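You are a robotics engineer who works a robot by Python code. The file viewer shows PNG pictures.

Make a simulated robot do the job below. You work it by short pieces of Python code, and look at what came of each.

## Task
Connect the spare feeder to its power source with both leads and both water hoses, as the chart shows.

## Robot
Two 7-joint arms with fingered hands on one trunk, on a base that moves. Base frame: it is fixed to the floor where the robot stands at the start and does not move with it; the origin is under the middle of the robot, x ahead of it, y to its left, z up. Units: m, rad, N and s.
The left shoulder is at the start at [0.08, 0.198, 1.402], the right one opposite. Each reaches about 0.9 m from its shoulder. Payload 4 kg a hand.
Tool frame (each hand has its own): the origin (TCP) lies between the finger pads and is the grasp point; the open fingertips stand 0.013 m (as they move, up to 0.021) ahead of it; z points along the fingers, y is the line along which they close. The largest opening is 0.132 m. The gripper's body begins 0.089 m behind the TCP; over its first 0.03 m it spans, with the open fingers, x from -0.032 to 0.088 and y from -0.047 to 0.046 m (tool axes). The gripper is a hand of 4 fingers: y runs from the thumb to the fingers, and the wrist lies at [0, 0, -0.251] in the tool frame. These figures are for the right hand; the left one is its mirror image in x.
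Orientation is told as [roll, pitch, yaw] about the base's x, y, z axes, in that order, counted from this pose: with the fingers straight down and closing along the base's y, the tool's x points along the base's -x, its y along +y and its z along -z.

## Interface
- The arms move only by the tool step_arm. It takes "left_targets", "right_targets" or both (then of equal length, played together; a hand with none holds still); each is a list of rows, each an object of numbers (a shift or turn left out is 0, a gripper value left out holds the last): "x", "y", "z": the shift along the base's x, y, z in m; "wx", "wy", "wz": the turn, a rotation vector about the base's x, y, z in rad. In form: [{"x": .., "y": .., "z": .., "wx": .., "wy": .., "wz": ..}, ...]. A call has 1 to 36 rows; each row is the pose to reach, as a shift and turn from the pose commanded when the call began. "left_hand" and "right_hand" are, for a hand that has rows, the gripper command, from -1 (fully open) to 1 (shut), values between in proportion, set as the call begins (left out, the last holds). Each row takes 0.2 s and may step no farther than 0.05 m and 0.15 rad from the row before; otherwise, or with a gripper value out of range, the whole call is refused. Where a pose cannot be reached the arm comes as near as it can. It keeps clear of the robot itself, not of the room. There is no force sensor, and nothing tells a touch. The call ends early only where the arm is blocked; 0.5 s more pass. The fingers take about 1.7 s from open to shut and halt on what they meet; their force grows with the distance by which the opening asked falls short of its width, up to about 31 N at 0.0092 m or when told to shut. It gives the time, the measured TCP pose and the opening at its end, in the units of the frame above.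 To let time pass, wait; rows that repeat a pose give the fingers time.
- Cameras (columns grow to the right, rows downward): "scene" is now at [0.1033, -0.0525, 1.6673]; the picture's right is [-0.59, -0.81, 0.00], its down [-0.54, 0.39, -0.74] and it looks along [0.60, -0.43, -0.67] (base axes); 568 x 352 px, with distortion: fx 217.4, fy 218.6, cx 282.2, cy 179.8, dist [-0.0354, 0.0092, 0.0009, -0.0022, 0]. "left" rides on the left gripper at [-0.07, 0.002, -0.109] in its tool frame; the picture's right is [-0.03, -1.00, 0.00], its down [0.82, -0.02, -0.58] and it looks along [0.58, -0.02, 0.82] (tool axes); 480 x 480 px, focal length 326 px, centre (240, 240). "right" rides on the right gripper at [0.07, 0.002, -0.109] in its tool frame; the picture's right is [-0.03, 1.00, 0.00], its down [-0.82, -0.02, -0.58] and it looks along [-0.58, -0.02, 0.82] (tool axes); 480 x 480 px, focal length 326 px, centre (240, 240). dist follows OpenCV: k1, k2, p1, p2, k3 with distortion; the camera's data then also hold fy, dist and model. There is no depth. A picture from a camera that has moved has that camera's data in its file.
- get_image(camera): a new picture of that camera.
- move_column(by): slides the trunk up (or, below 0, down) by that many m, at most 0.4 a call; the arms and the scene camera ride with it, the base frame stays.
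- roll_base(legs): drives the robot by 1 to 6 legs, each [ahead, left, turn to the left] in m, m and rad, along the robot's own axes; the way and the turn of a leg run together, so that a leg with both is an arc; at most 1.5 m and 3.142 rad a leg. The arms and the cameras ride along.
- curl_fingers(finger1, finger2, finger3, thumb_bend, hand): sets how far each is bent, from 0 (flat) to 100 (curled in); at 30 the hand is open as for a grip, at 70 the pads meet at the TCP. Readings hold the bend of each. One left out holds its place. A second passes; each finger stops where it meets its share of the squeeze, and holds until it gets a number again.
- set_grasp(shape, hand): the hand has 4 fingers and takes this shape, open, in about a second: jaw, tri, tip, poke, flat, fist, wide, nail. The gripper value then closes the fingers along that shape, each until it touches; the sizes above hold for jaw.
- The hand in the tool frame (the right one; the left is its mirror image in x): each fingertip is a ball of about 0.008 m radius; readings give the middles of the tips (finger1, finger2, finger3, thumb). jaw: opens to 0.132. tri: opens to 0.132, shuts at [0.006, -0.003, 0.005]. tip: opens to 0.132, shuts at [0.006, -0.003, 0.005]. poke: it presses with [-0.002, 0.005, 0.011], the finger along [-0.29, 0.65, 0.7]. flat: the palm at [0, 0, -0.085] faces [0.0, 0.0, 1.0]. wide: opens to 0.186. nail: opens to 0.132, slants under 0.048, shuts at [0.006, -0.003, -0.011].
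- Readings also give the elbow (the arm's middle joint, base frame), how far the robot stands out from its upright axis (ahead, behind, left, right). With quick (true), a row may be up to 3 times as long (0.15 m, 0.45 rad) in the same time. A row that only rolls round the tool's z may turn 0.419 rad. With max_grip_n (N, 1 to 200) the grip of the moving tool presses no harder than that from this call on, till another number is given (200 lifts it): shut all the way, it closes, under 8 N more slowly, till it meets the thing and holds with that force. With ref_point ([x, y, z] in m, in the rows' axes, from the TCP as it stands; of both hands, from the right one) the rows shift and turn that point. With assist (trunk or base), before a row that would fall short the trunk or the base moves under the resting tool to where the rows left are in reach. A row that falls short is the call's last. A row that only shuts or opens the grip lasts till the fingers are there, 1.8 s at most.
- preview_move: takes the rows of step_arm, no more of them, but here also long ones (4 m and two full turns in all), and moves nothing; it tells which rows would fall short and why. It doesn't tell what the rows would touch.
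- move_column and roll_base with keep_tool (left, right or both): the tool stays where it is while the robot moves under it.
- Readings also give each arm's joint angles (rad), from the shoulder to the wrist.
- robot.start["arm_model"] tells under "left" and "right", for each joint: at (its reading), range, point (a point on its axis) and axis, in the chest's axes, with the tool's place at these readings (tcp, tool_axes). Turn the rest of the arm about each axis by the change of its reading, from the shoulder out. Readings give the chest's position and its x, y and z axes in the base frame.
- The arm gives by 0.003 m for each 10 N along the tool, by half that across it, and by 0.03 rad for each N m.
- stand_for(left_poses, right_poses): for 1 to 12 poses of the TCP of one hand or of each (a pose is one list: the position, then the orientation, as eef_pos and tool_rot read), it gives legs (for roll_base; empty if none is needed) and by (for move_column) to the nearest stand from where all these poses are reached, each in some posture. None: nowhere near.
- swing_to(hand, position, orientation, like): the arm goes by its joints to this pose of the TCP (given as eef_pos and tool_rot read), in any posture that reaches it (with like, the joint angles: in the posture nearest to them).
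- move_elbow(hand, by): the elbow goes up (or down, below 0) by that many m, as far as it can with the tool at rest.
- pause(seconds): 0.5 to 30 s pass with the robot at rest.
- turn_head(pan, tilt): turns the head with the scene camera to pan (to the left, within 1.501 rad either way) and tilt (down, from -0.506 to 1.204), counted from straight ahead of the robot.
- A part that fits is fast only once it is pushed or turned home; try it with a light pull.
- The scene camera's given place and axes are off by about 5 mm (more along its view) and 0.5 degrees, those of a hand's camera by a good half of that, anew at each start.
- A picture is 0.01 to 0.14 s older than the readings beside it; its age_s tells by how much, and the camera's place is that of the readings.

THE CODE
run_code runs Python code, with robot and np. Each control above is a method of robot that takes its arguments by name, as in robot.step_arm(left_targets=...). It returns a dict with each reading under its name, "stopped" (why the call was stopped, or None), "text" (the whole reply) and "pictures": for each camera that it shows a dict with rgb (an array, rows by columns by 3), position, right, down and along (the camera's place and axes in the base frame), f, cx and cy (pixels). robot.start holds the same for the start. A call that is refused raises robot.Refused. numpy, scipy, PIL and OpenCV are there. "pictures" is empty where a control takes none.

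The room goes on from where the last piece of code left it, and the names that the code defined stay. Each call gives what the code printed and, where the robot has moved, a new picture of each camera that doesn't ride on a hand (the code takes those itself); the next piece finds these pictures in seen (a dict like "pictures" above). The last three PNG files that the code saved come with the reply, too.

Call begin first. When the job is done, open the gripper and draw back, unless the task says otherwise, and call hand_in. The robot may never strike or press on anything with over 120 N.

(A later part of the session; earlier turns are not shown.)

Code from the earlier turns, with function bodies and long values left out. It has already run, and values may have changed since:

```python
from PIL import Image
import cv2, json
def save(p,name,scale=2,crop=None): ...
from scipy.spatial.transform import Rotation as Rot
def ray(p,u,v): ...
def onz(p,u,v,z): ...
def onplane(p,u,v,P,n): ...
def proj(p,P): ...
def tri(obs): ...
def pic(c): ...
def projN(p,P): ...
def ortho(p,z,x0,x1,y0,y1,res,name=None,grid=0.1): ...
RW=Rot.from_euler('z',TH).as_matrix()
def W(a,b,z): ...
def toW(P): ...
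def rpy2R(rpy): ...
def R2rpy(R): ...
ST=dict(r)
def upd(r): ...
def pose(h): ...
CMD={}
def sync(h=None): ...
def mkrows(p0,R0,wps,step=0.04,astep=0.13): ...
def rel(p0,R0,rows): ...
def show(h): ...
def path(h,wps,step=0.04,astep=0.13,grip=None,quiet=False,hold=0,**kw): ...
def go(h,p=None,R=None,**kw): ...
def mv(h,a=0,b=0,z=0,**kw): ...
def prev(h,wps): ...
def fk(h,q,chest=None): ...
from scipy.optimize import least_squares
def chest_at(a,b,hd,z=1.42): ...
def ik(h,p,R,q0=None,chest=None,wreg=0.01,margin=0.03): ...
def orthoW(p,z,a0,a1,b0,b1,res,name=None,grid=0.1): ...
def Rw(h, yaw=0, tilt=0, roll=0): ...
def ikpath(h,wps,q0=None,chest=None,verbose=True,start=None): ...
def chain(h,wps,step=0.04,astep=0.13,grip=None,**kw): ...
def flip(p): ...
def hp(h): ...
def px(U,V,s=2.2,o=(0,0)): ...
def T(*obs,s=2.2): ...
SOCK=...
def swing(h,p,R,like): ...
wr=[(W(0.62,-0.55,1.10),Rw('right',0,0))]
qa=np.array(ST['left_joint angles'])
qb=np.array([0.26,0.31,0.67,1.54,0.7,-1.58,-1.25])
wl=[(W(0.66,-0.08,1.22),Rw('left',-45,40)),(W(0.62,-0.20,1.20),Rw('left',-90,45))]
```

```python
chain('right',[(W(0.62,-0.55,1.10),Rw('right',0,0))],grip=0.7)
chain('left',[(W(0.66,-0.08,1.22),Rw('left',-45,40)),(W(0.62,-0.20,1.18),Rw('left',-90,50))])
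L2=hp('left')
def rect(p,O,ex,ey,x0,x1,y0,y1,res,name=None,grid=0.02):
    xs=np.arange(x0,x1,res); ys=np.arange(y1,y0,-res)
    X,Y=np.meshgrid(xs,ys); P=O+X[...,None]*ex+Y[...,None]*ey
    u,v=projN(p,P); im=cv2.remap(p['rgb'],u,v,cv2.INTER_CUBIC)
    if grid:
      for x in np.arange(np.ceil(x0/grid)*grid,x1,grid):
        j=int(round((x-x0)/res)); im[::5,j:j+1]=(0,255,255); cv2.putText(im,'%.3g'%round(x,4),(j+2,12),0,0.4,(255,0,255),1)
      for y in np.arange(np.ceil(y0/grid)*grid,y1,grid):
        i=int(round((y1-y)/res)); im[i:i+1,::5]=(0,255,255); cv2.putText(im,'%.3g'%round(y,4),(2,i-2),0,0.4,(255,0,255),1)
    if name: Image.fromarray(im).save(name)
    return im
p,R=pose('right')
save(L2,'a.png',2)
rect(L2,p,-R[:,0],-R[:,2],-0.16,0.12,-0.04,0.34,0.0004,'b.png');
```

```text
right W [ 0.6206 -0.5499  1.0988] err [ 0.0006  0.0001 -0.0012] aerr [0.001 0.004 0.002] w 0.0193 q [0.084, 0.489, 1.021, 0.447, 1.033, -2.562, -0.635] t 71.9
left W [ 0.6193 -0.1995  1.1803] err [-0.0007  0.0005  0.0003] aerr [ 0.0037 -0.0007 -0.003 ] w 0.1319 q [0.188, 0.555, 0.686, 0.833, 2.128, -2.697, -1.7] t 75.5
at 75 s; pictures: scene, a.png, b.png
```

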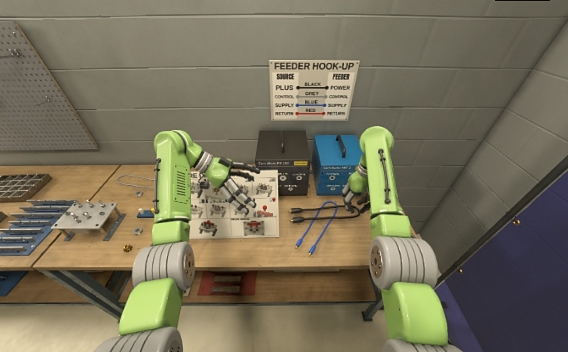

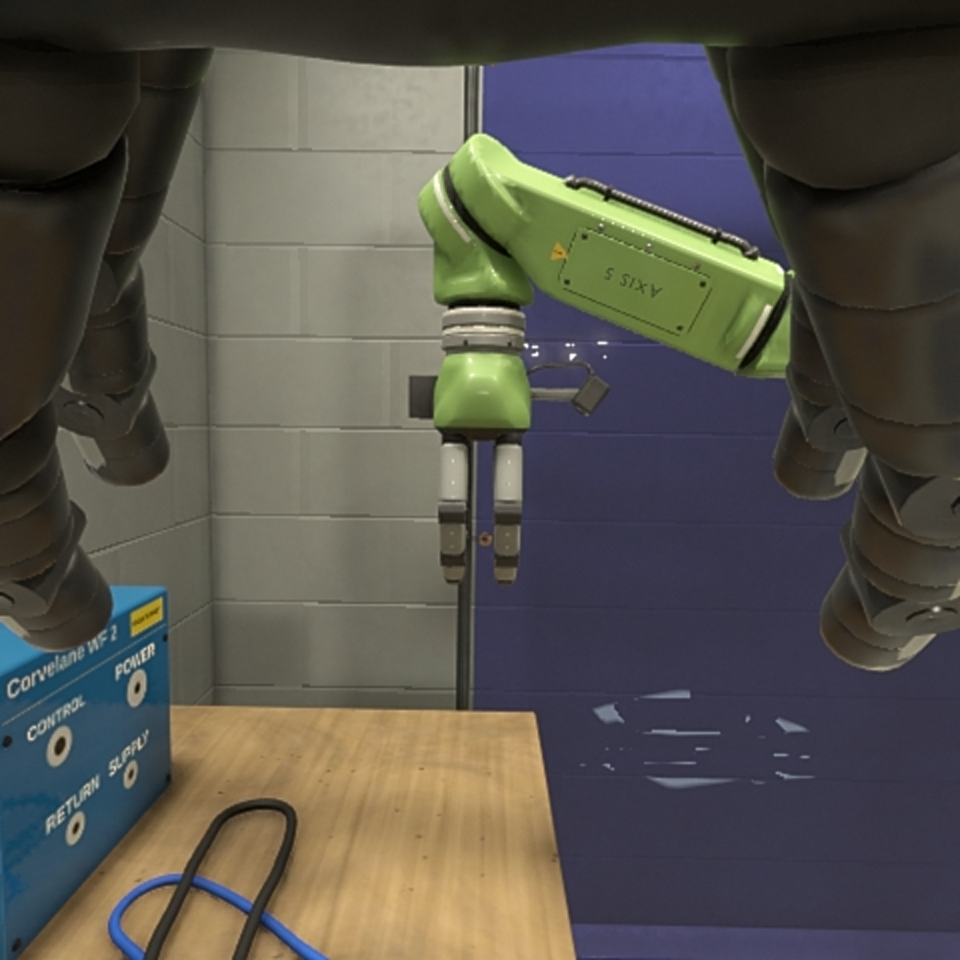

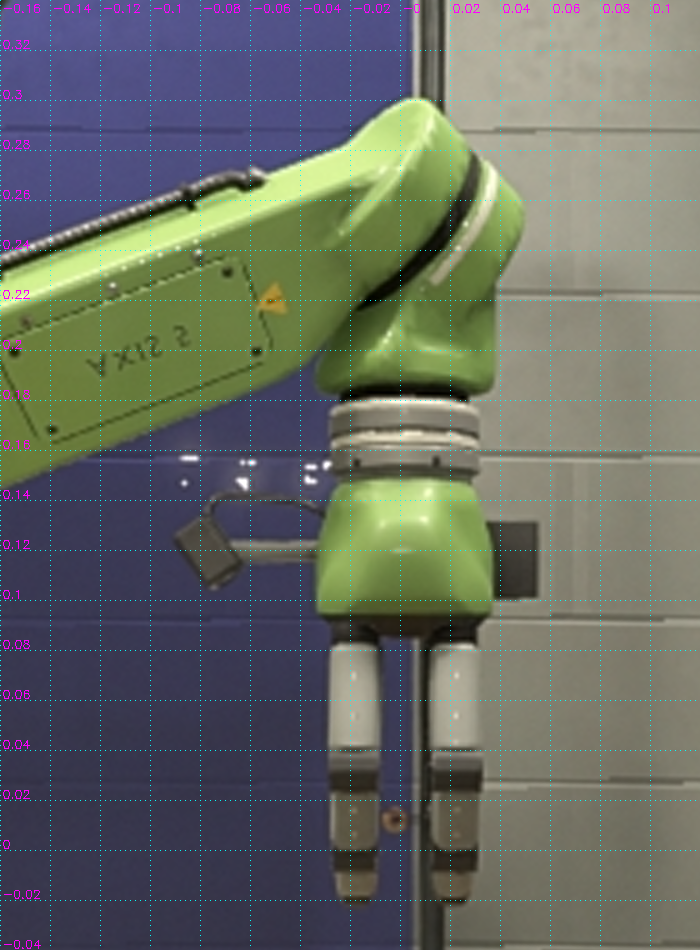

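```python
chain('left',[(W(0.58,-0.10,1.24),Rw('left',-60,45))])
chain('right',[(W(0.58,-0.58,1.10),Rw('right',0,20))],grip=-0.5)
r=upd(robot.roll_base(legs=[[0.19,-0.05,0.008]])); sync(); print(r['text'])
print(toW(ST['chest position']))
r=upd(robot.turn_head(pan=-0.15,tilt=0.85))
chain('right',[(W(0.74,-0.55,1.02),Rw('right',0,25))])
R4=hp('right'); save(R4,'a.png',2); L3=hp('left'); save(L3,'b.png',2)
```

```text
left W [ 0.579  -0.1003  1.2403] err [-0.001  -0.0003  0.0003] aerr [-0.0003 -0.0026  0.0047] w 0.1319 q [0.38, 0.175, 1.148, 1.07, 2.072, -2.737, -1.239] t 77.0
right W [ 0.5799 -0.5794  1.101 ] err [-0.0001  0.0006  0.001 ] aerr [-0.0028 -0.0009  0.001 ] w 0.0907 q [0.178, -0.075, 1.218, 1.052, 0.937, -2.344, -0.862] t 78.1
time: 80.6
left_eef_pos: [0.6713, -0.3962, 1.2395]
left_tool_rot: [0.0, 0.785, 1.761]
left_gripper_width: 0.1319
left_shape: jaw
left_bend: [30.0, 30.0, 30.0, 30.0]
left_fingertips: [[-0.018, 0.0739, 0.0056], [0.0181, 0.0738, 0.0045], [0.0171, -0.0739, 0.0051], [-0.0172, -0.0739, 0.0052]]
left_joint angles: [0.379, 0.178, 1.15, 1.063, 2.075, -2.74, -1.237]
left_elbow: [0.3976, -0.2265, 1.2228]
right_eef_pos: [0.5155, -0.8481, 1.0985]
right_tool_rot: [-0.001, -0.345, -0.333]
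right_gripper_width: 0.0961
right_shape: jaw
right_bend: [40.0, 40.0, 40.0, 41.0]
right_fingertips: [[0.0172, 0.0565, 0.0063], [-0.0179, 0.0582, 0.006], [-0.0171, -0.057, 0.0051], [0.0179, -0.0564, 0.0053]]
right_joint angles: [0.176, -0.073, 1.22, 1.047, 0.941, -2.351, -0.857]
right_elbow: [0.1986, -0.6849, 1.1851]
trunk travel left (down, up): [-0.801, 0.039]
robot x, y, heading: [0.0531, -0.392, -0.344]
stands out: [0.666, 0.275, 0.417, 0.347]
chest position: [0.0594, -0.3948, 1.3914]
chest axes: [[0.9403, -0.3403, -0.0039], [0.3403, 0.9403, 0.0001], [0.0037, -0.0014, 1.0]]
head pan, tilt: [0.0, 0.723]
[ 0.1901 -0.3511  1.3914]
right W [ 0.7361 -0.5488  1.0197] err [-0.0039  0.0012 -0.0003] aerr [-0.0009  0.0043  0.0006] w 0.0961 q [0.002, -0.354, 1.07, 1.363, 0.67, -2.014, -0.904] t 82.8
at 83 s; pictures: scene, a.png, b.png
```

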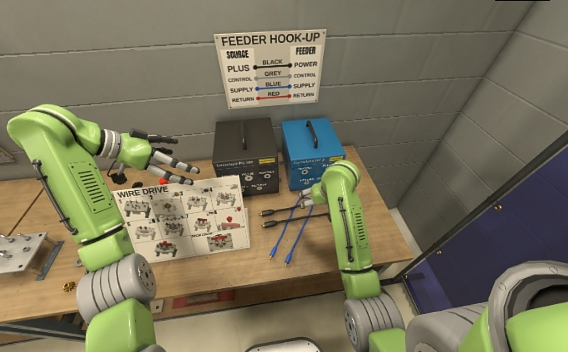

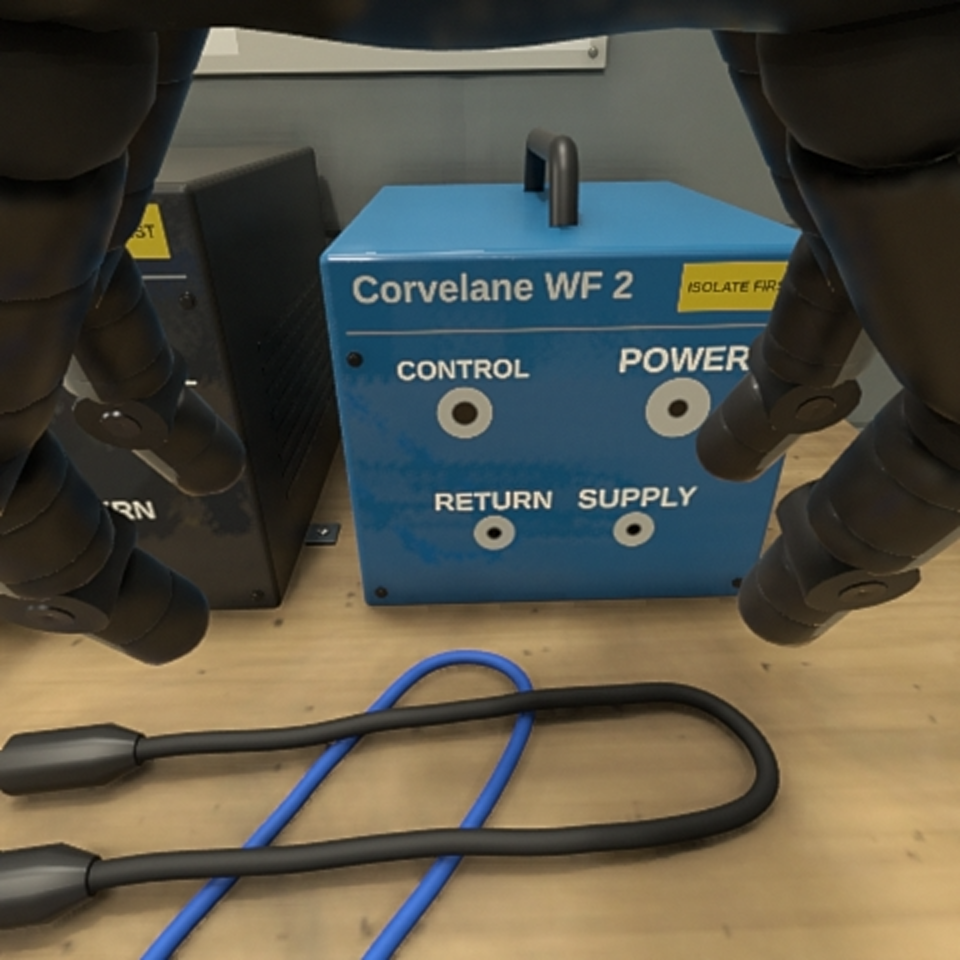

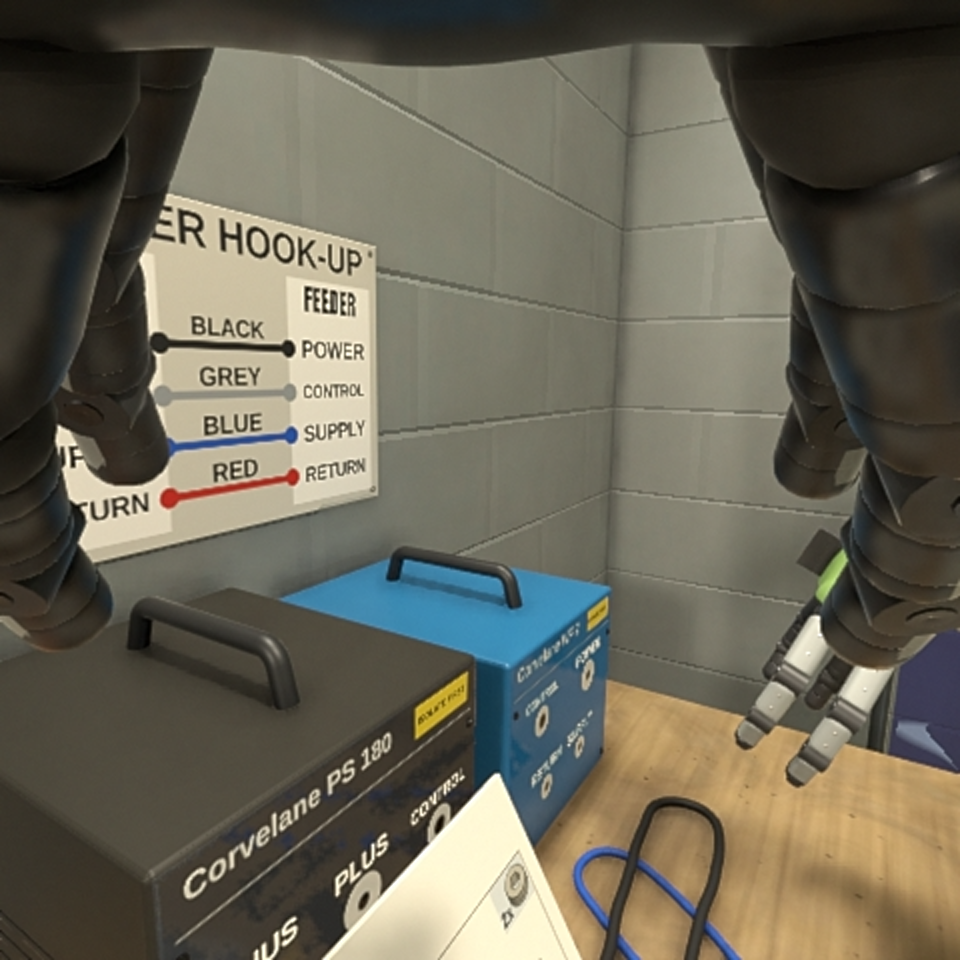

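```python
CAL=[R4]
views=[((0.80,-0.60,0.99),(0,15,0)),((0.80,-0.55,0.94),(0,10,20)),((0.78,-0.62,0.98),(25,20,-15)),((0.78,-0.50,0.98),(-30,15,0)),
((0.70,-0.52,1.02),(0,15,0)),((0.76,-0.45,0.98),(25,15,10)),((0.80,-0.42,0.96),(20,10,25)),((0.70,-0.44,0.96),(10,35,0))]
go('right',grip=-1,quiet=True,hold=2)
for P,(y,t,ro) in views:
    if not chain('right',[(W(*P),Rw('right',y,t,ro))],hold=1): break
    CAL.append(hp('right'))
ims=[c['rgb'] for c in CAL]
while len(ims)<9: ims.append(ims[0]*0)
Image.fromarray(np.vstack([np.hstack(ims[i:i+3]) for i in (0,3,6)])).save('a.png')
for c in CAL:
    p,R=c['tcp']; print(R.T@(c['position']-p),R.T@c['along'],R.T@c['right'])
```

```text
right W [ 0.7981 -0.6     0.9919] err [-0.0019 -0.      0.0019] aerr [-0.0039 -0.0022  0.002 ] w 0.1318 q [0.112, 0.059, 0.929, 0.944, 0.717, -2.051, -0.988] t 86.0
right W [ 0.7994 -0.5502  0.9424] err [-0.0006 -0.0002  0.0024] aerr [ 0.0001  0.0019 -0.0028] w 0.1318 q [0.176, 0.169, 0.812, 0.752, 1.011, -1.963, -1.033] t 87.7
right W [ 0.778  -0.6211  0.9828] err [-0.002  -0.0011  0.0028] aerr [-0.004   0.0008  0.0017] w 0.1318 q [0.127, -0.141, 0.871, 1.244, 0.567, -1.868, -1.592] t 89.6
right W [ 0.7788 -0.501   0.9793] err [-0.0012 -0.001  -0.0007] aerr [-0.0024  0.0035 -0.0024] w 0.1318 q [-0.175, 0.009, 0.984, 0.906, 0.545, -2.094, -0.197] t 92.2
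right W [ 0.6995 -0.5205  1.0203] err [-0.0005 -0.0005  0.0003] aerr [-0.001   0.0008 -0.0003] w 0.1318 q [-0.075, -0.393, 1.216, 1.258, 0.817, -2.293, -0.668] t 93.8
right W [ 0.7586 -0.4526  0.9819] err [-0.0014 -0.0026  0.0019] aerr [-0.0038  0.0003  0.0013] w 0.1318 q [-0.068, -0.038, 0.97, 0.988, 0.991, -2.138, -1.115] t 95.1
right W [ 0.7978 -0.4211  0.9615] err [-0.0022 -0.0011  0.0015] aerr [-0.0009 -0.0013  0.0001] w 0.1318 q [-0.026, 0.318, 0.749, 0.644, 1.15, -2.039, -1.119] t 96.3
right W [ 0.7002 -0.4397  0.9593] err [ 0.0002  0.0003 -0.0007] aerr [-0.001   0.0007 -0.0021] w 0.1318 q [-0.279, -0.56, 0.909, 1.553, 0.387, -1.539, -1.014] t 98.2
[ 0.07    0.0021 -0.1086] [-0.5802 -0.0136  0.8143] [ 0.0239 -0.9997  0.0003]
[ 0.0708  0.0017 -0.1084] [-0.577  -0.0141  0.8166] [ 0.0264 -0.9997  0.0014]
[ 0.0708  0.0021 -0.1083] [-0.5787 -0.0145  0.8154] [ 0.0236 -0.9997 -0.0011]
[ 0.0695  0.0031 -0.1074] [-0.5768 -0.0157  0.8168] [ 0.0263 -0.9996 -0.0008]
[ 0.071   0.0025 -0.1095] [-0.5768 -0.0135  0.8169] [ 0.0249 -0.9997  0.001 ]
[ 0.0714  0.002  -0.1103] [-0.5787 -0.0128  0.8154] [ 0.0245 -0.9998  0.0017]
[ 0.0712  0.0028 -0.1076] [-0.578  -0.0147  0.8159] [ 0.0243 -0.9997 -0.0007]
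[ 0.0707  0.0015 -0.1089] [-0.5778 -0.0144  0.816 ] [ 0.0247 -0.9997 -0.0002]
[ 0.07    0.0018 -0.1099] [-0.5779 -0.0162  0.8161] [ 0.0262 -0.9996 -0.0012]
at 98 s; pictures: scene, a.png
```

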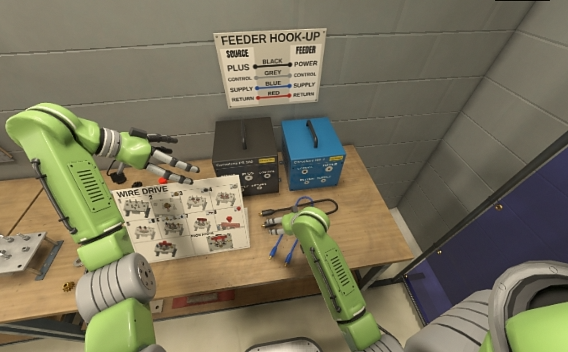

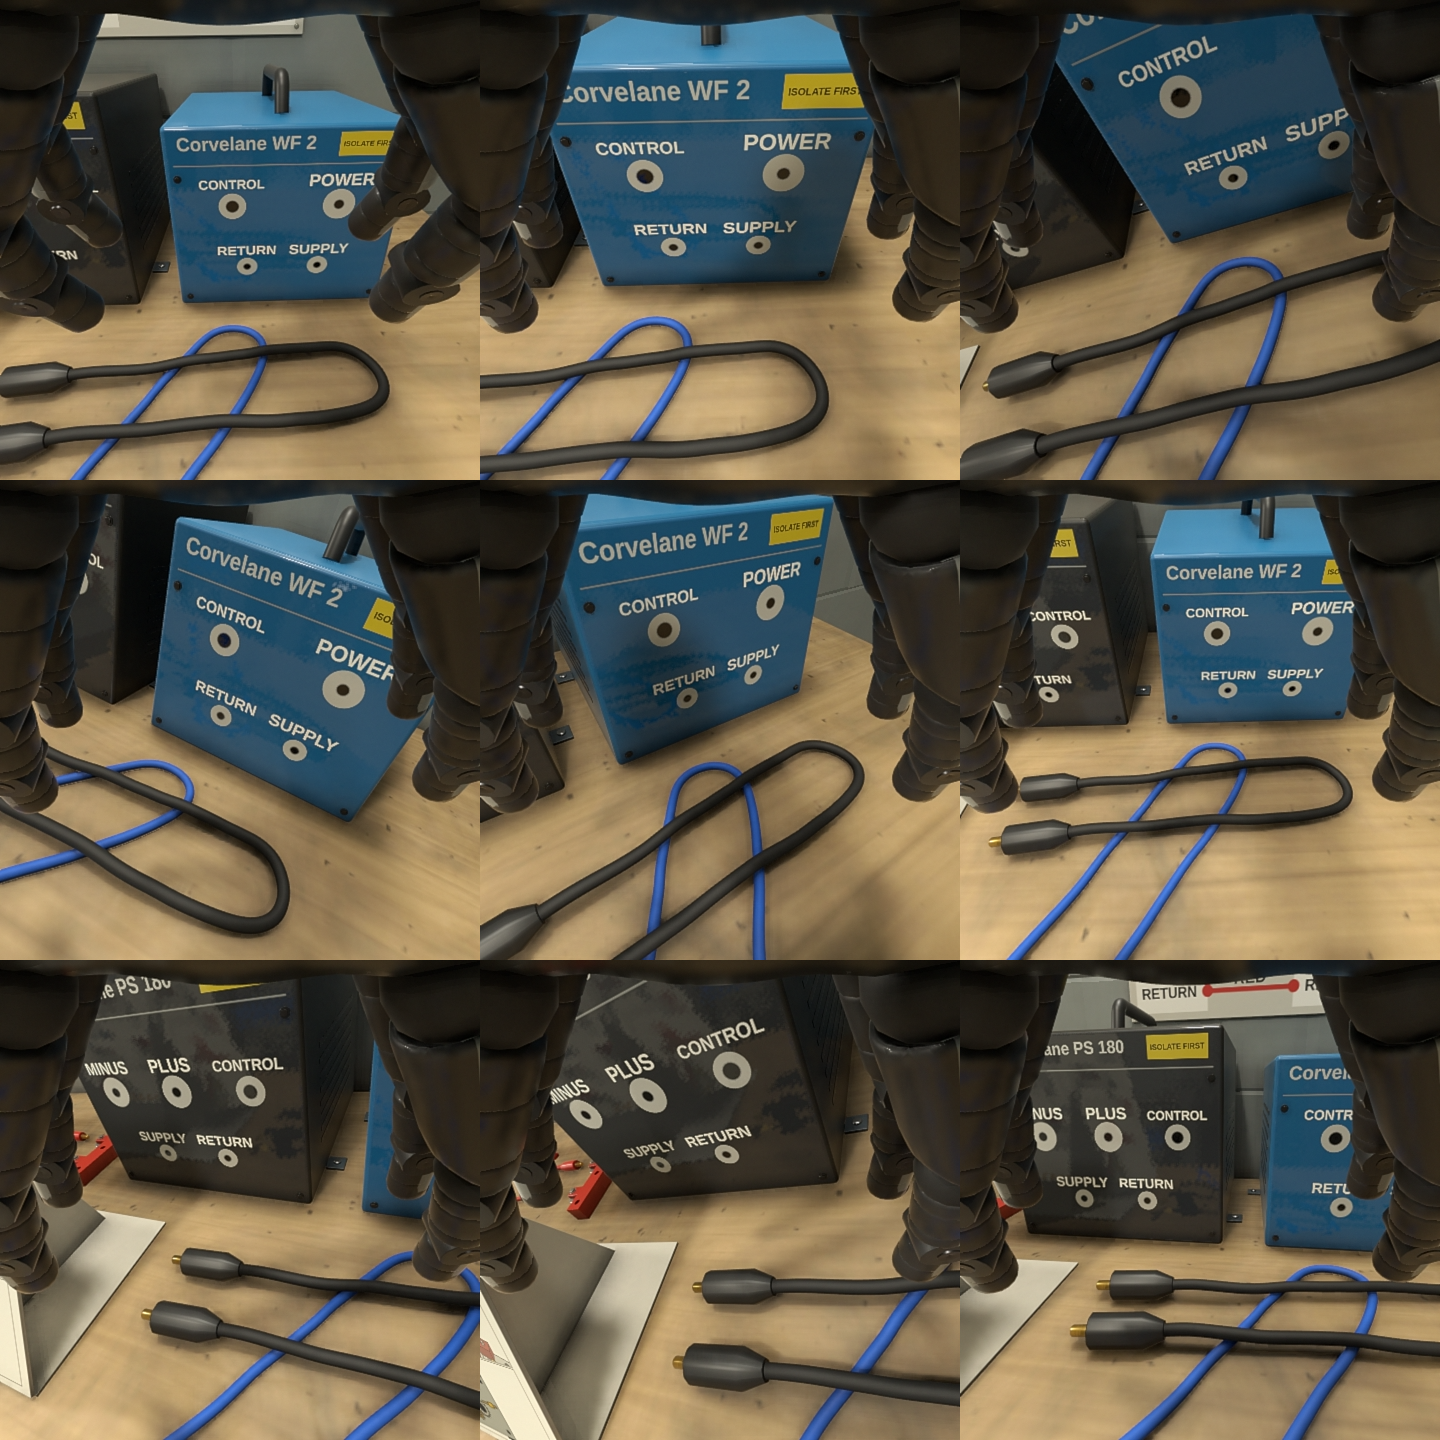

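```python
RAD=dict(sSup=.0115,sRet=.0115,fRet=.0115,fSup=.0115,sPlus=.016,fPow=.016,sCtl=.0145,fCtl=.0145)
from scipy import ndimage as ndi
def ring(p,k,S=None,win=0.03,dbg=False):
    S=np.array(SOCK[k] if S is None else S); res=0.0002
    O=W(*S); ex=W(0,-1,0); ey=W(0,0,1)
    uv=proj(p,O)
    if not(8<uv[0]<472 and 8<uv[1]<472): return None
    im=rect(p,O,ex,ey,-win,win,-win,win,res,grid=0)
    g=im[...,0].astype(float); n=g.shape[0]
    best=None
    for thr in (0.5*(np.percentile(g,97)+np.median(g)),0.5*(np.percentile(g,90)+np.median(g)),np.median(g)+30):
        lab,nl=ndi.label(g>thr)
        for i in range(1,nl+1):
            m=lab==i
            if m.sum()<0.3*np.pi*(RAD[k]/res)**2: continue
            mf=ndi.binary_fill_holes(m); r=np.sqrt(mf.sum()/np.pi)*res
            c=np.array(ndi.center_of_mass(mf))
            if abs(r/RAD[k]-1)<0.25 and mf.sum()-m.sum()>150 and np.linalg.norm(c-n/2)*res<0.016: best=(c,r);break
        if best: break
    if not best: return None
    c,r=best
    for it in range(2):
        an=np.linspace(0,2*np.pi,72,endpoint=False); rr=np.linspace(0.72,1.28,57)*r/res
        pr=ndi.map_coordinates(ndi.gaussian_filter(g,1.5),[c[0]+np.outer(np.sin(an),rr),c[1]+np.outer(np.cos(an),rr)],order=1)
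        d=np.clip(-np.gradient(pr,axis=1),0,None); d=np.where(d>0.6*d.max(1,keepdims=True),d,0)+1e-9
        e=(d*rr).sum(1)/d.sum(1); P=np.c_[c[0]+np.sin(an)*e,c[1]+np.cos(an)*e]
        s=least_squares(lambda x:np.linalg.norm(P-x[:2],axis=1)-x[2],[*c,r/res],loss='cauchy',f_scale=1.0)
        c=s.x[:2]; r=s.x[2]*res
    q=np.median(abs(s.fun))*res
    X=O+ex*(-win+c[1]*res)+ey*(win-c[0]*res)
    return proj(p,X),toW(X),r,q
OBS=[]
for i,c in enumerate(CAL):
    for k in SOCK:
        d=ring(c,k)
        if d is not None:
            print(i,k,d[1],round(d[2],4),round(d[3]*1000,2))
            if d[3]<0.0003: OBS.append((i,k,d[0]))
def corr(p,x):
    q=dict(p); C=np.c_[p['right'],p['down'],p['along']]
    q['position']=p['position']+C@x[:3]; C2=C@Rot.from_rotvec(x[3:6]).as_matrix()
    q['right'],q['down'],q['along']=C2.T
    return q
keys=list(SOCK)
def resid(x,OBS=OBS):
    cs=[corr(c,x) for c in CAL]
    return np.r_[np.concatenate([proj(cs[i],W(*x[6+3*keys.index(k):9+3*keys.index(k)]))-uv for i,k,uv in OBS]),x[:3]/0.003*0.3,x[3:6]/0.005*0.3]
x0=np.r_[np.zeros(6),np.array([SOCK[k] for k in keys]).ravel()]
s=least_squares(resid,x0); print(s.x[:6],np.std(s.fun)); 
for j,k in enumerate(keys): print(k,s.x[6+3*j:9+3*j])
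for (i,k,uv),e in zip(OBS,s.fun[:-6].reshape(-1,2)): print(i,k,np.round(e,2))
print(np.sqrt(np.diag(np.linalg.inv(s.jac.T@s.jac)))[:9]*np.std(s.fun))
```

```text
0 fCtl [ 0.925  -0.5447  0.9564] 0.0138 0.06
0 fPow [ 0.925  -0.651   0.9571] 0.0161 0.07
0 fRet [ 0.925  -0.5596  0.884 ] 0.0113 0.06
0 fSup [ 0.925  -0.6368  0.8846] 0.0113 0.05
1 fCtl [ 0.925  -0.5461  0.9566] 0.0137 0.05
1 fPow [ 0.925  -0.6519  0.9575] 0.0159 0.02
1 fRet [ 0.925  -0.561   0.8848] 0.0113 0.06
1 fSup [ 0.925  -0.6377  0.8855] 0.0112 0.06
2 fCtl [ 0.925  -0.5457  0.9563] 0.0136 0.01
2 fRet [ 0.925  -0.5605  0.8848] 0.0112 0.05
2 fSup [ 0.925  -0.6367  0.8854] 0.0111 0.04
3 sPlus [ 0.925  -0.3099  0.9562] 0.018 0.87
3 fCtl [ 0.925  -0.5489  0.9552] 0.0137 0.05
3 fPow [ 0.925  -0.6548  0.9558] 0.016 0.02
3 fRet [ 0.925  -0.5638  0.8833] 0.0112 0.06
3 fSup [ 0.925  -0.6407  0.8837] 0.0112 0.06
4 fCtl [ 0.925  -0.5388  0.9567] 0.0136 0.05
4 fPow [ 0.925  -0.644   0.9576] 0.016 0.06
4 fRet [ 0.925  -0.5537  0.885 ] 0.0112 0.09
4 fSup [ 0.925  -0.6302  0.8856] 0.0112 0.08
5 sRet [ 0.925  -0.3447  0.8838] 0.0114 0.06
5 sCtl [ 0.925  -0.3832  0.9569] 0.0138 0.08
5 fCtl [ 0.925  -0.5436  0.9577] 0.0139 0.07
5 fPow [ 0.925  -0.6503  0.9584] 0.0161 0.06
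5 fRet [ 0.925  -0.5585  0.8852] 0.0114 0.06
5 fSup [ 0.925  -0.636   0.8856] 0.0113 0.06
6 sSup [ 0.925  -0.2684  0.8836] 0.0113 0.07
6 sRet [ 0.925  -0.346   0.8841] 0.0114 0.11
6 sPlus [ 0.925  -0.3066  0.9563] 0.0163 0.08
6 sCtl [ 0.925  -0.3843  0.9569] 0.0137 0.06
6 fCtl [ 0.925  -0.5469  0.9456] 0.0111 1.11
7 sSup [ 0.925  -0.2719  0.8848] 0.0112 0.1
7 sRet [ 0.925  -0.3487  0.8854] 0.0112 0.06
7 sPlus [ 0.925  -0.3098  0.9568] 0.0161 0.07
7 sCtl [ 0.925  -0.3866  0.9573] 0.0135 0.05
8 sSup [ 0.925  -0.2653  0.8802] 0.0114 0.05
8 sRet [ 0.925  -0.3435  0.8806] 0.0115 0.11
8 sPlus [ 0.925  -0.3039  0.9537] 0.0164 0.08
8 sCtl [ 0.925  -0.3821  0.9541] 0.0139 0.07
8 fCtl [ 0.925  -0.5432  0.9547] 0.0139 0.07
8 fRet [ 0.925  -0.558   0.8817] 0.0114 0.07
[ 0.0009 -0.0031  0.0034 -0.0084 -0.0012  0.0071] 0.372783266587855
sSup [ 0.9352 -0.2616  0.8766]
sRet [ 0.9356 -0.3413  0.8767]
sPlus [ 0.9359 -0.3013  0.9513]
sCtl [ 0.9361 -0.3811  0.9515]
fCtl [ 0.9366 -0.5453  0.9511]
fPow [ 0.9369 -0.655   0.9507]
fRet [ 0.9366 -0.5602  0.8762]
fSup [ 0.9369 -0.6398  0.8759]
0 fCtl [-0.07  0.07]
0 fPow [0.07 0.22]
0 fRet [-0.02  0.05]
0 fSup [-0.12  0.04]
1 fCtl [ 0.09 -0.08]
1 fPow [0.06 0.09]
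1 fRet [ 0.05 -0.19]
1 fSup [-0.11 -0.21]
2 fCtl [0.47 0.15]
2 fRet [0.56 0.27]
2 fSup [0.86 0.4 ]
3 fCtl [-0.36 -0.48]
3 fPow [-0.01  0.01]
3 fRet [-0.4  -0.29]
3 fSup [-0.36 -0.2 ]
4 fCtl [ 0.13 -0.37]
4 fPow [-0.05 -0.4 ]
4 fRet [ 0.08 -0.34]
4 fSup [-0.25 -0.44]
5 sRet [0.   0.47]
5 sCtl [-0.09  0.4 ]
5 fCtl [-0.06  0.05]
5 fPow [-0.2   0.09]
5 fRet [-0.1  -0.07]
5 fSup [-0.34 -0.15]
6 sSup [ 0.5  -0.25]
6 sRet [ 0.7  -0.35]
6 sPlus [ 0.79 -0.29]
6 sCtl [ 1.03 -0.35]
7 sSup [-0.79  0.04]
7 sRet [-0.82 -0.04]
7 sPlus [-0.94  0.11]
7 sCtl [-0.92  0.07]
8 sSup [0.31 0.51]
8 sRet [0.27 0.26]
8 sPlus [0.24 0.62]
8 sCtl [0.21 0.34]
8 fCtl [-0.22  0.29]
8 fRet [-0.24  0.11]
[0.0005 0.0006 0.0004 0.0014 0.0015 0.0011 0.0012 0.0011 0.0008]
at 98 s; pictures: none, as the robot has not moved
```

```python
XC={'right':s.x[:6].copy(),'left':np.zeros(6)}
for j,k in enumerate(keys): SOCK[k]=s.x[6+3*j:9+3*j].copy()
RAD.update(sCtl=.0142,fCtl=.0142,sPlus=.0165,fPow=.0165)
def hp(h):
    p0=flip(pic(h)); p=corr(p0,XC[h]); p['raw']=p0; p['tcp']=pose(h); return p
CC=[corr(c,XC['right']) for c in CAL]
M=[]
for c in CC:
    p,R=c['tcp']; M.append(np.c_[R.T@(c['position']-p),R.T@c['right'],R.T@c['down'],R.T@c['along']])
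M=np.mean(M,0); U,_,Vt=np.linalg.svd(M[:,1:]); HE={'right':(M[:,0],U@Vt)}; print(HE)
a=orthoW(CC[7],0.835,0.72,0.86,-0.45,-0.30,0.00025,grid=0.01); b=orthoW(CC[8],0.835,0.72,0.86,-0.45,-0.30,0.00025,grid=0.01)
Image.fromarray(np.hstack([a,b])).save('a.png')
chain('right',[(W(0.62,-0.42,0.95),Rw('right',0,-10))],hold=1); R5=hp('right'); save(R5,'b.png',2)
```

```text
{'right': (array([ 0.0662,  0.0012, -0.1078]), array([[ 0.0302,  0.8203, -0.5712],
       [-0.9995,  0.0277, -0.013 ],
       [ 0.0051,  0.5713,  0.8207]]))}
right W [ 0.6182 -0.418   0.9508] err [-0.0018  0.002   0.0008] aerr [-0.0039  0.0005  0.0017] w 0.1318 q [-0.318, -0.316, 1.326, 0.775, 1.073, -2.543, -0.22] t 100.0
at 100 s; pictures: scene, a.png, b.png
```

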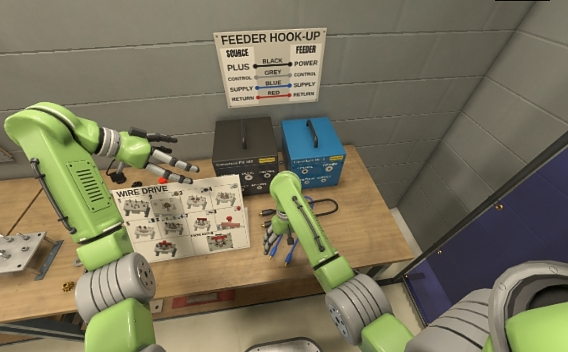

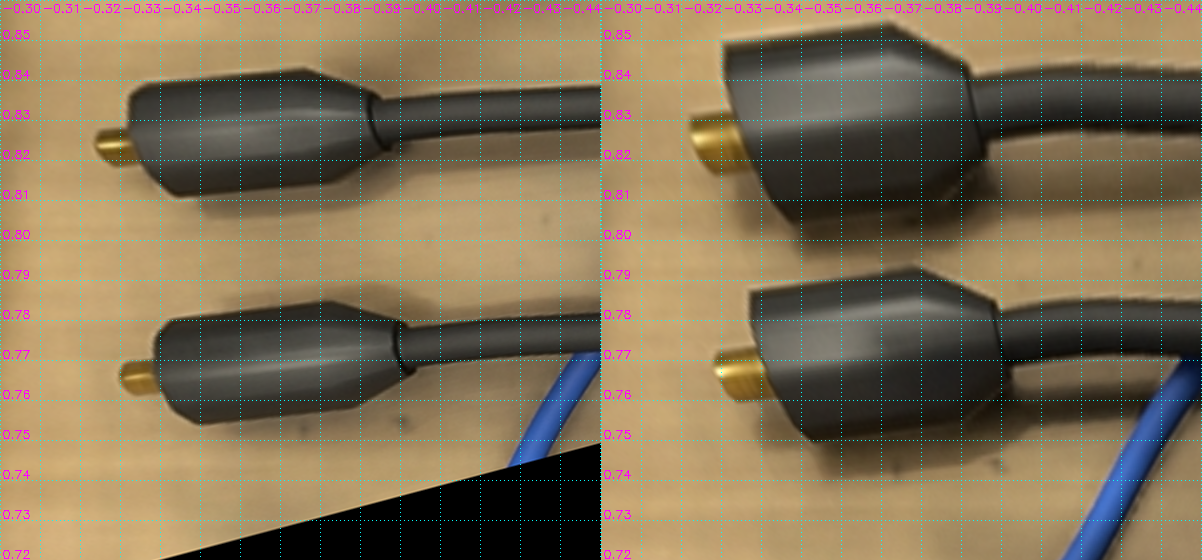

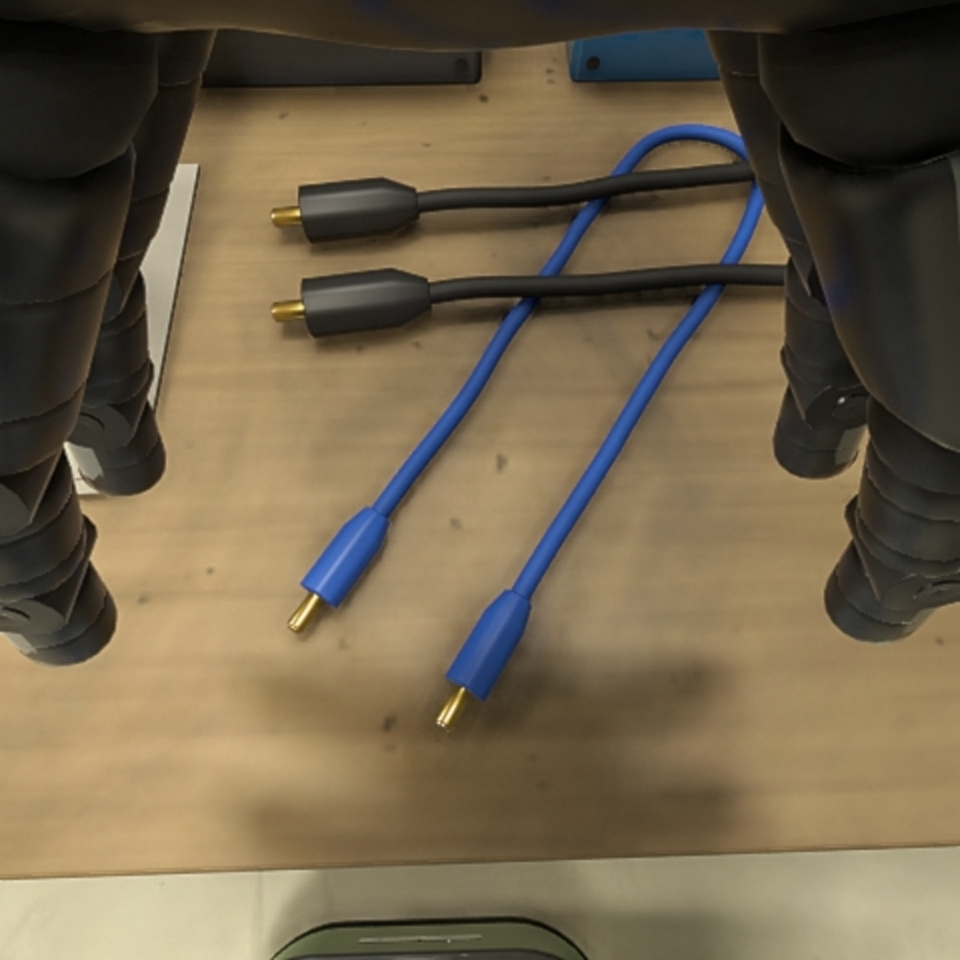

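```python
# bench height by matching wood texture between two views
def match(p1,p2,a0,a1,b0,b1,zs):
    out=[]
    for z in zs:
        A=orthoW(p1,z,a0,a1,b0,b1,0.0005,grid=10)[15:,:,1].astype(float);B=orthoW(p2,z,a0,a1,b0,b1,0.0005,grid=10)[15:,:,1].astype(float)
        A=ndi.gaussian_filter(A,1)-ndi.gaussian_filter(A,6);B=ndi.gaussian_filter(B,1)-ndi.gaussian_filter(B,6)
        out.append(np.corrcoef(A.ravel(),B.ravel())[0,1])
    return zs[int(np.argmax(out))],max(out)
zs=np.arange(0.812,0.83,0.0005)
print(match(CC[6],CC[7],0.86,0.93,-0.45,-0.33,zs),match(R5,CC[7],0.86,0.93,-0.45,-0.33,zs),match(CC[1],CC[3],0.87,0.93,-0.72,-0.60,zs),match(CC[1],CC[4],0.87,0.93,-0.72,-0.60,zs))
a=orthoW(R5,0.829,0.57,0.69,-0.48,-0.34,0.0002,grid=0.01); b=orthoW(R5,0.833,0.74,0.86,-0.44,-0.30,0.0002,grid=0.01)
Image.fromarray(np.hstack([a[:600,:700],b[:600,:700]])).save('a.png')
orthoW(CC[3],0.826,0.74,0.90,-0.76,-0.56,0.0003,'b.png',grid=0.02);
```

```text
(np.float64(0.8189999999999993), np.float64(0.7021877151652202)) (np.float64(0.8189999999999993), np.float64(0.235817973821178)) (np.float64(0.8254999999999986), np.float64(0.7883219895563766)) (np.float64(0.8184999999999993), np.float64(0.846580397831846))
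at 100 s; pictures: a.png, b.png
```

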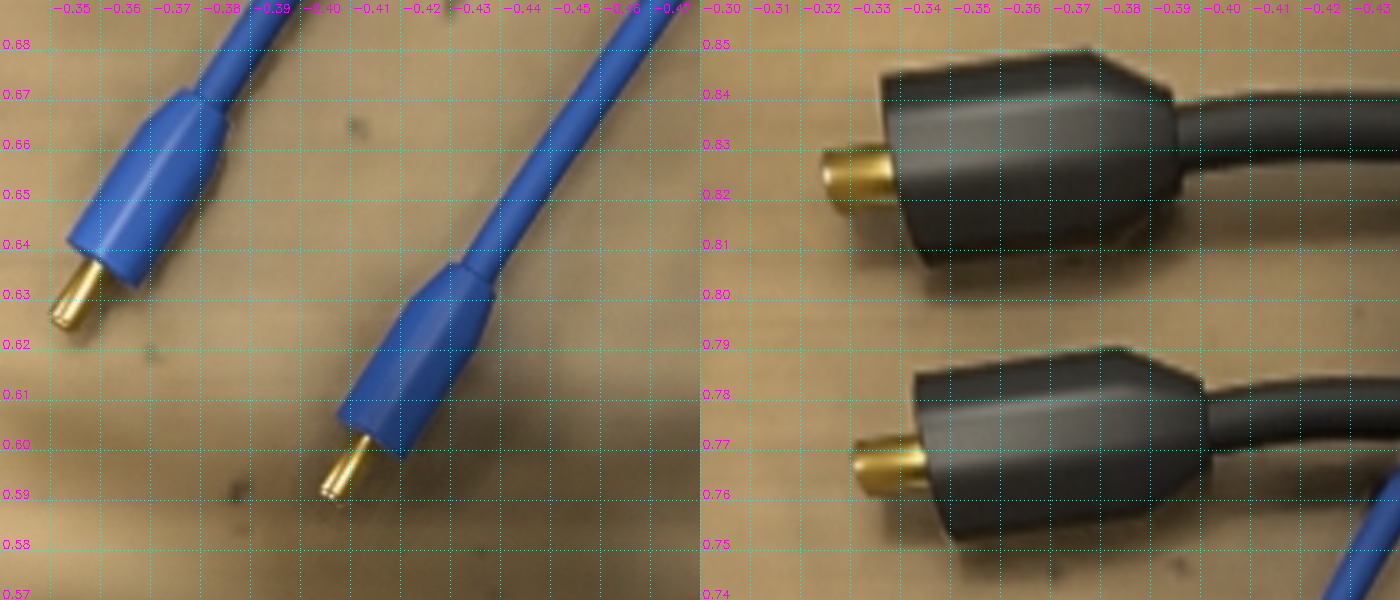

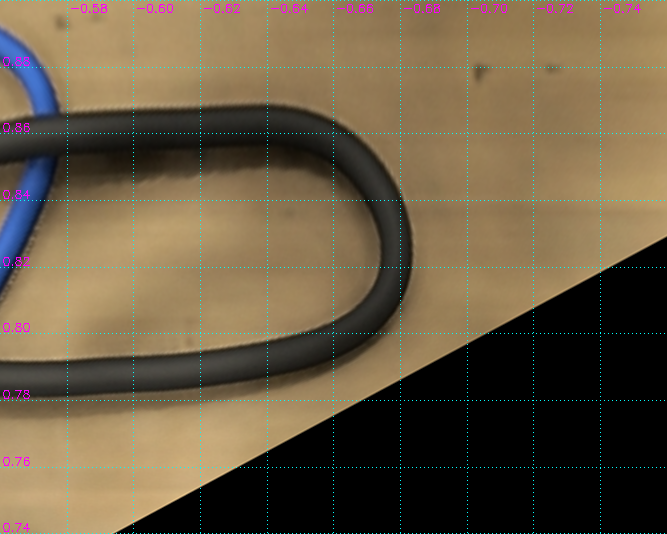

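```python
ZB=0.8193
def tcpc(h,p):
    t,C=HE[h]; Rc=np.c_[p['right'],p['down'],p['along']]; R=Rc@C.T; return p['position']-R@t,R
def Rl(h,lean=0,yaw=0,side=0):
    return RW@Rot.from_euler('x',side,degrees=True).as_matrix()@Rot.from_euler('y',-lean,degrees=True).as_matrix()@RW.T@Rw(h,yaw)
def gval(w): return 1-2*w/0.132
def settle(h,P,R,tol=0.0006,atol=0.004,n=3,verbose=True):
    # correct the command until the pose (from the camera's data) is the wanted one
    for i in range(n+1):
        im=hp(h); p,Rm=tcpc(h,im) if h in HE else pose(h)
        e=P-p; w=Rot.from_matrix(R@Rm.T).as_rotvec()
        if (np.linalg.norm(e)<tol and np.linalg.norm(w)<atol) or i==n or np.linalg.norm(e)>0.012: break
        path(h,[(CMD[h][0]+e,Rot.from_rotvec(w).as_matrix()@CMD[h][1])],quiet=True,hold=1)
    if verbose: print('settle',i,'at',toW(p),'e',toW(e)*1000,'w',toW(w)*1000)
    return im
def mark(p,pts,name=None,s=2,crop=None,col=(255,0,0)):
    im=p['rgb']; o=np.zeros(2)
    if crop: im=im[crop[1]:crop[3],crop[0]:crop[2]]; o=np.array(crop[:2])
    im=cv2.resize(np.ascontiguousarray(im),None,fx=s,fy=s,interpolation=cv2.INTER_CUBIC)
    for P in pts:
        u=(proj(p,P)-o+.5)*s-.5; cv2.drawMarker(im,(int(round(u[0])),int(round(u[1]))),col,cv2.MARKER_CROSS,9,1)
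    if name: Image.fromarray(im).save(name)
    return im
def tips(h,p=None):
    P,R=pose(h) if p is None else tcpc(h,p); return [P+R@np.array(t) for t in ST[h+'_fingertips']]
chain('right',[(W(0.72,-0.60,0.97),Rw('right',0,0)),(W(0.824,-0.674,0.90),Rw('right',0,0))],grip=gval(0.045))
im=settle('right',W(0.824,-0.674,0.90),Rw('right',0,0))
mark(im,tips('right',im)+[W(0.824,-0.679,0.824),W(0.842,-0.674,0.824),W(0.806,-0.674,0.824)],'a.png');
```

```text
right W [ 0.823  -0.6731  0.8989] err [-0.001   0.0009 -0.0011] aerr [-0.002  0.001  0.003] w 0.0455 q [0.223, 0.641, 0.424, 0.476, 0.593, -1.866, -1.204] t 103.1
settle 3 at [ 0.8231 -0.6752  0.9009] e [ 0.8525  1.2489 -0.8975] w [3.0016 5.0083 4.6238]
at 105 s; pictures: scene, a.png
```

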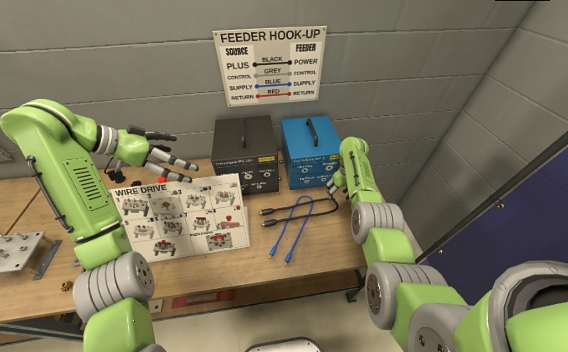

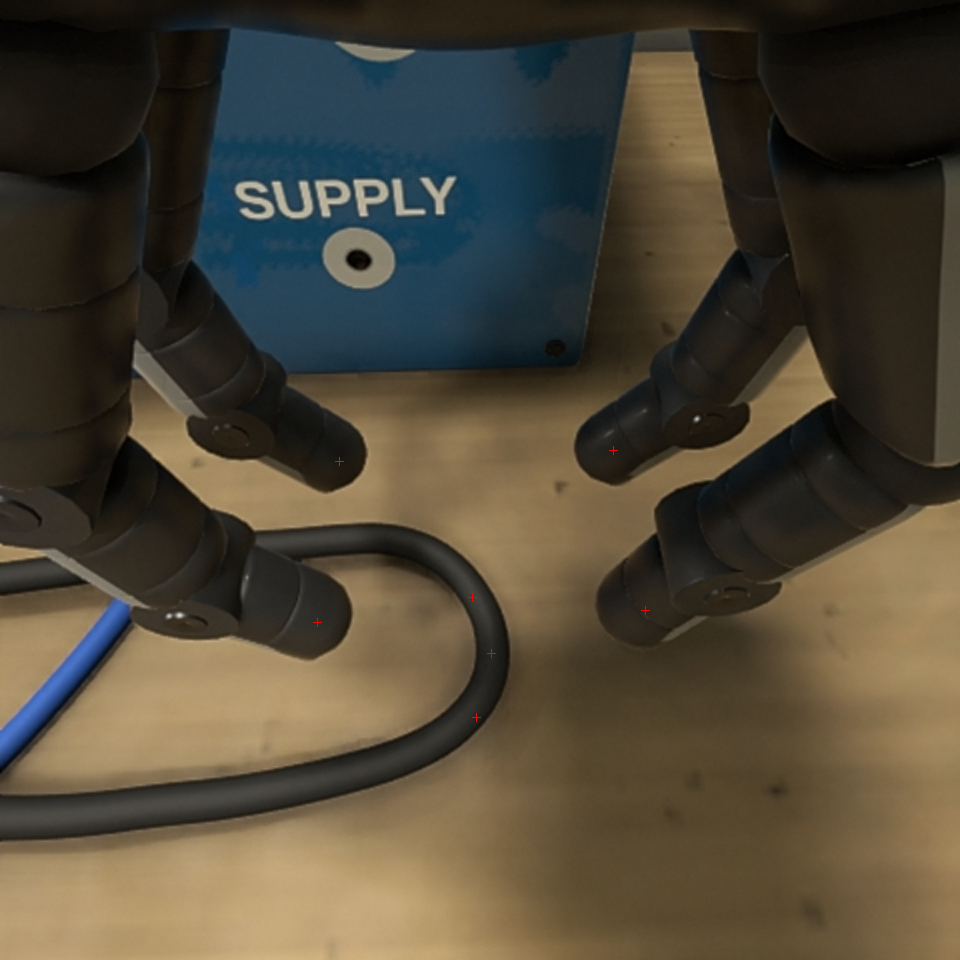

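```python
off=CMD['right'][0]-W(0.824,-0.674,0.90); print(toW(off))
chain('right',[(W(0.828,-0.673,0.845),Rw('right',0,0))],grip=gval(0.034),step=0.02,hold=1)
im=hp('right'); print(toW(tcpc('right',im)[0]))
chain('right',[(W(0.828,-0.673,0.8335),Rw('right',0,0))],step=0.005,hold=1)
im=hp('right'); print(toW(tcpc('right',im)[0])); save(im,'a.png',1.5)
go('right',grip=1,hold=3,max_grip_n=20); print(ST['right_fingertips'],ST['right_bend'])
im=hp('right'); print(toW(tcpc('right',im)[0])); save(im,'b.png',1.5)
mv('right',z=0.05,b=0.01,step=0.015); print(ST['right_fingertips'],ST['right_bend'])
im=hp('right'); save(im,'c.png',1.5)
```

```text
[ 0.0013 -0.0006  0.0004]
right W [ 0.828  -0.6725  0.8461] err [-0.      0.0005  0.0011] aerr [-0.001 -0.001  0.004] w 0.0345 q [0.218, 0.845, 0.127, 0.367, 0.473, -1.593, -1.321] t 106.6
[ 0.8282 -0.674   0.8474]
right W [ 0.8257 -0.6723  0.8333] err [-0.0023  0.0007 -0.0002] aerr [ 0.001 -0.003  0.002] w 0.0351 q [0.218, 0.888, 0.056, 0.346, 0.449, -1.529, -1.344] t 108.4
[ 0.8272 -0.672   0.8344]
right W [ 0.8256 -0.6703  0.8361] err [-0.0024  0.0027  0.0026] aerr [ 0.003 -0.004  0.003] w 0.0086 q [0.216, 0.89, 0.056, 0.346, 0.452, -1.531, -1.344] t 110.3
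[[0.0178, 0.0131, 0.0071], [-0.0188, 0.0124, 0.0068], [-0.0181, -0.0151, 0.0071], [0.0181, -0.018, 0.006]] [66.0, 66.0, 65.0, 65.0]
[ 0.826  -0.6701  0.8351]
right W [ 0.8251 -0.6627  0.8865] err [-0.0029  0.0003  0.003 ] aerr [-0.002 -0.002  0.003] w 0.0068 q [0.201, 0.658, 0.398, 0.443, 0.564, -1.805, -1.211] t 112.7
[[0.0181, 0.0081, 0.0052], [-0.0179, 0.0107, 0.0065], [-0.0173, -0.0106, 0.0063], [0.0176, -0.0146, 0.0052]] [70.0, 68.0, 68.0, 66.0]
at 113 s; pictures: scene, a.png, b.png, c.png
```

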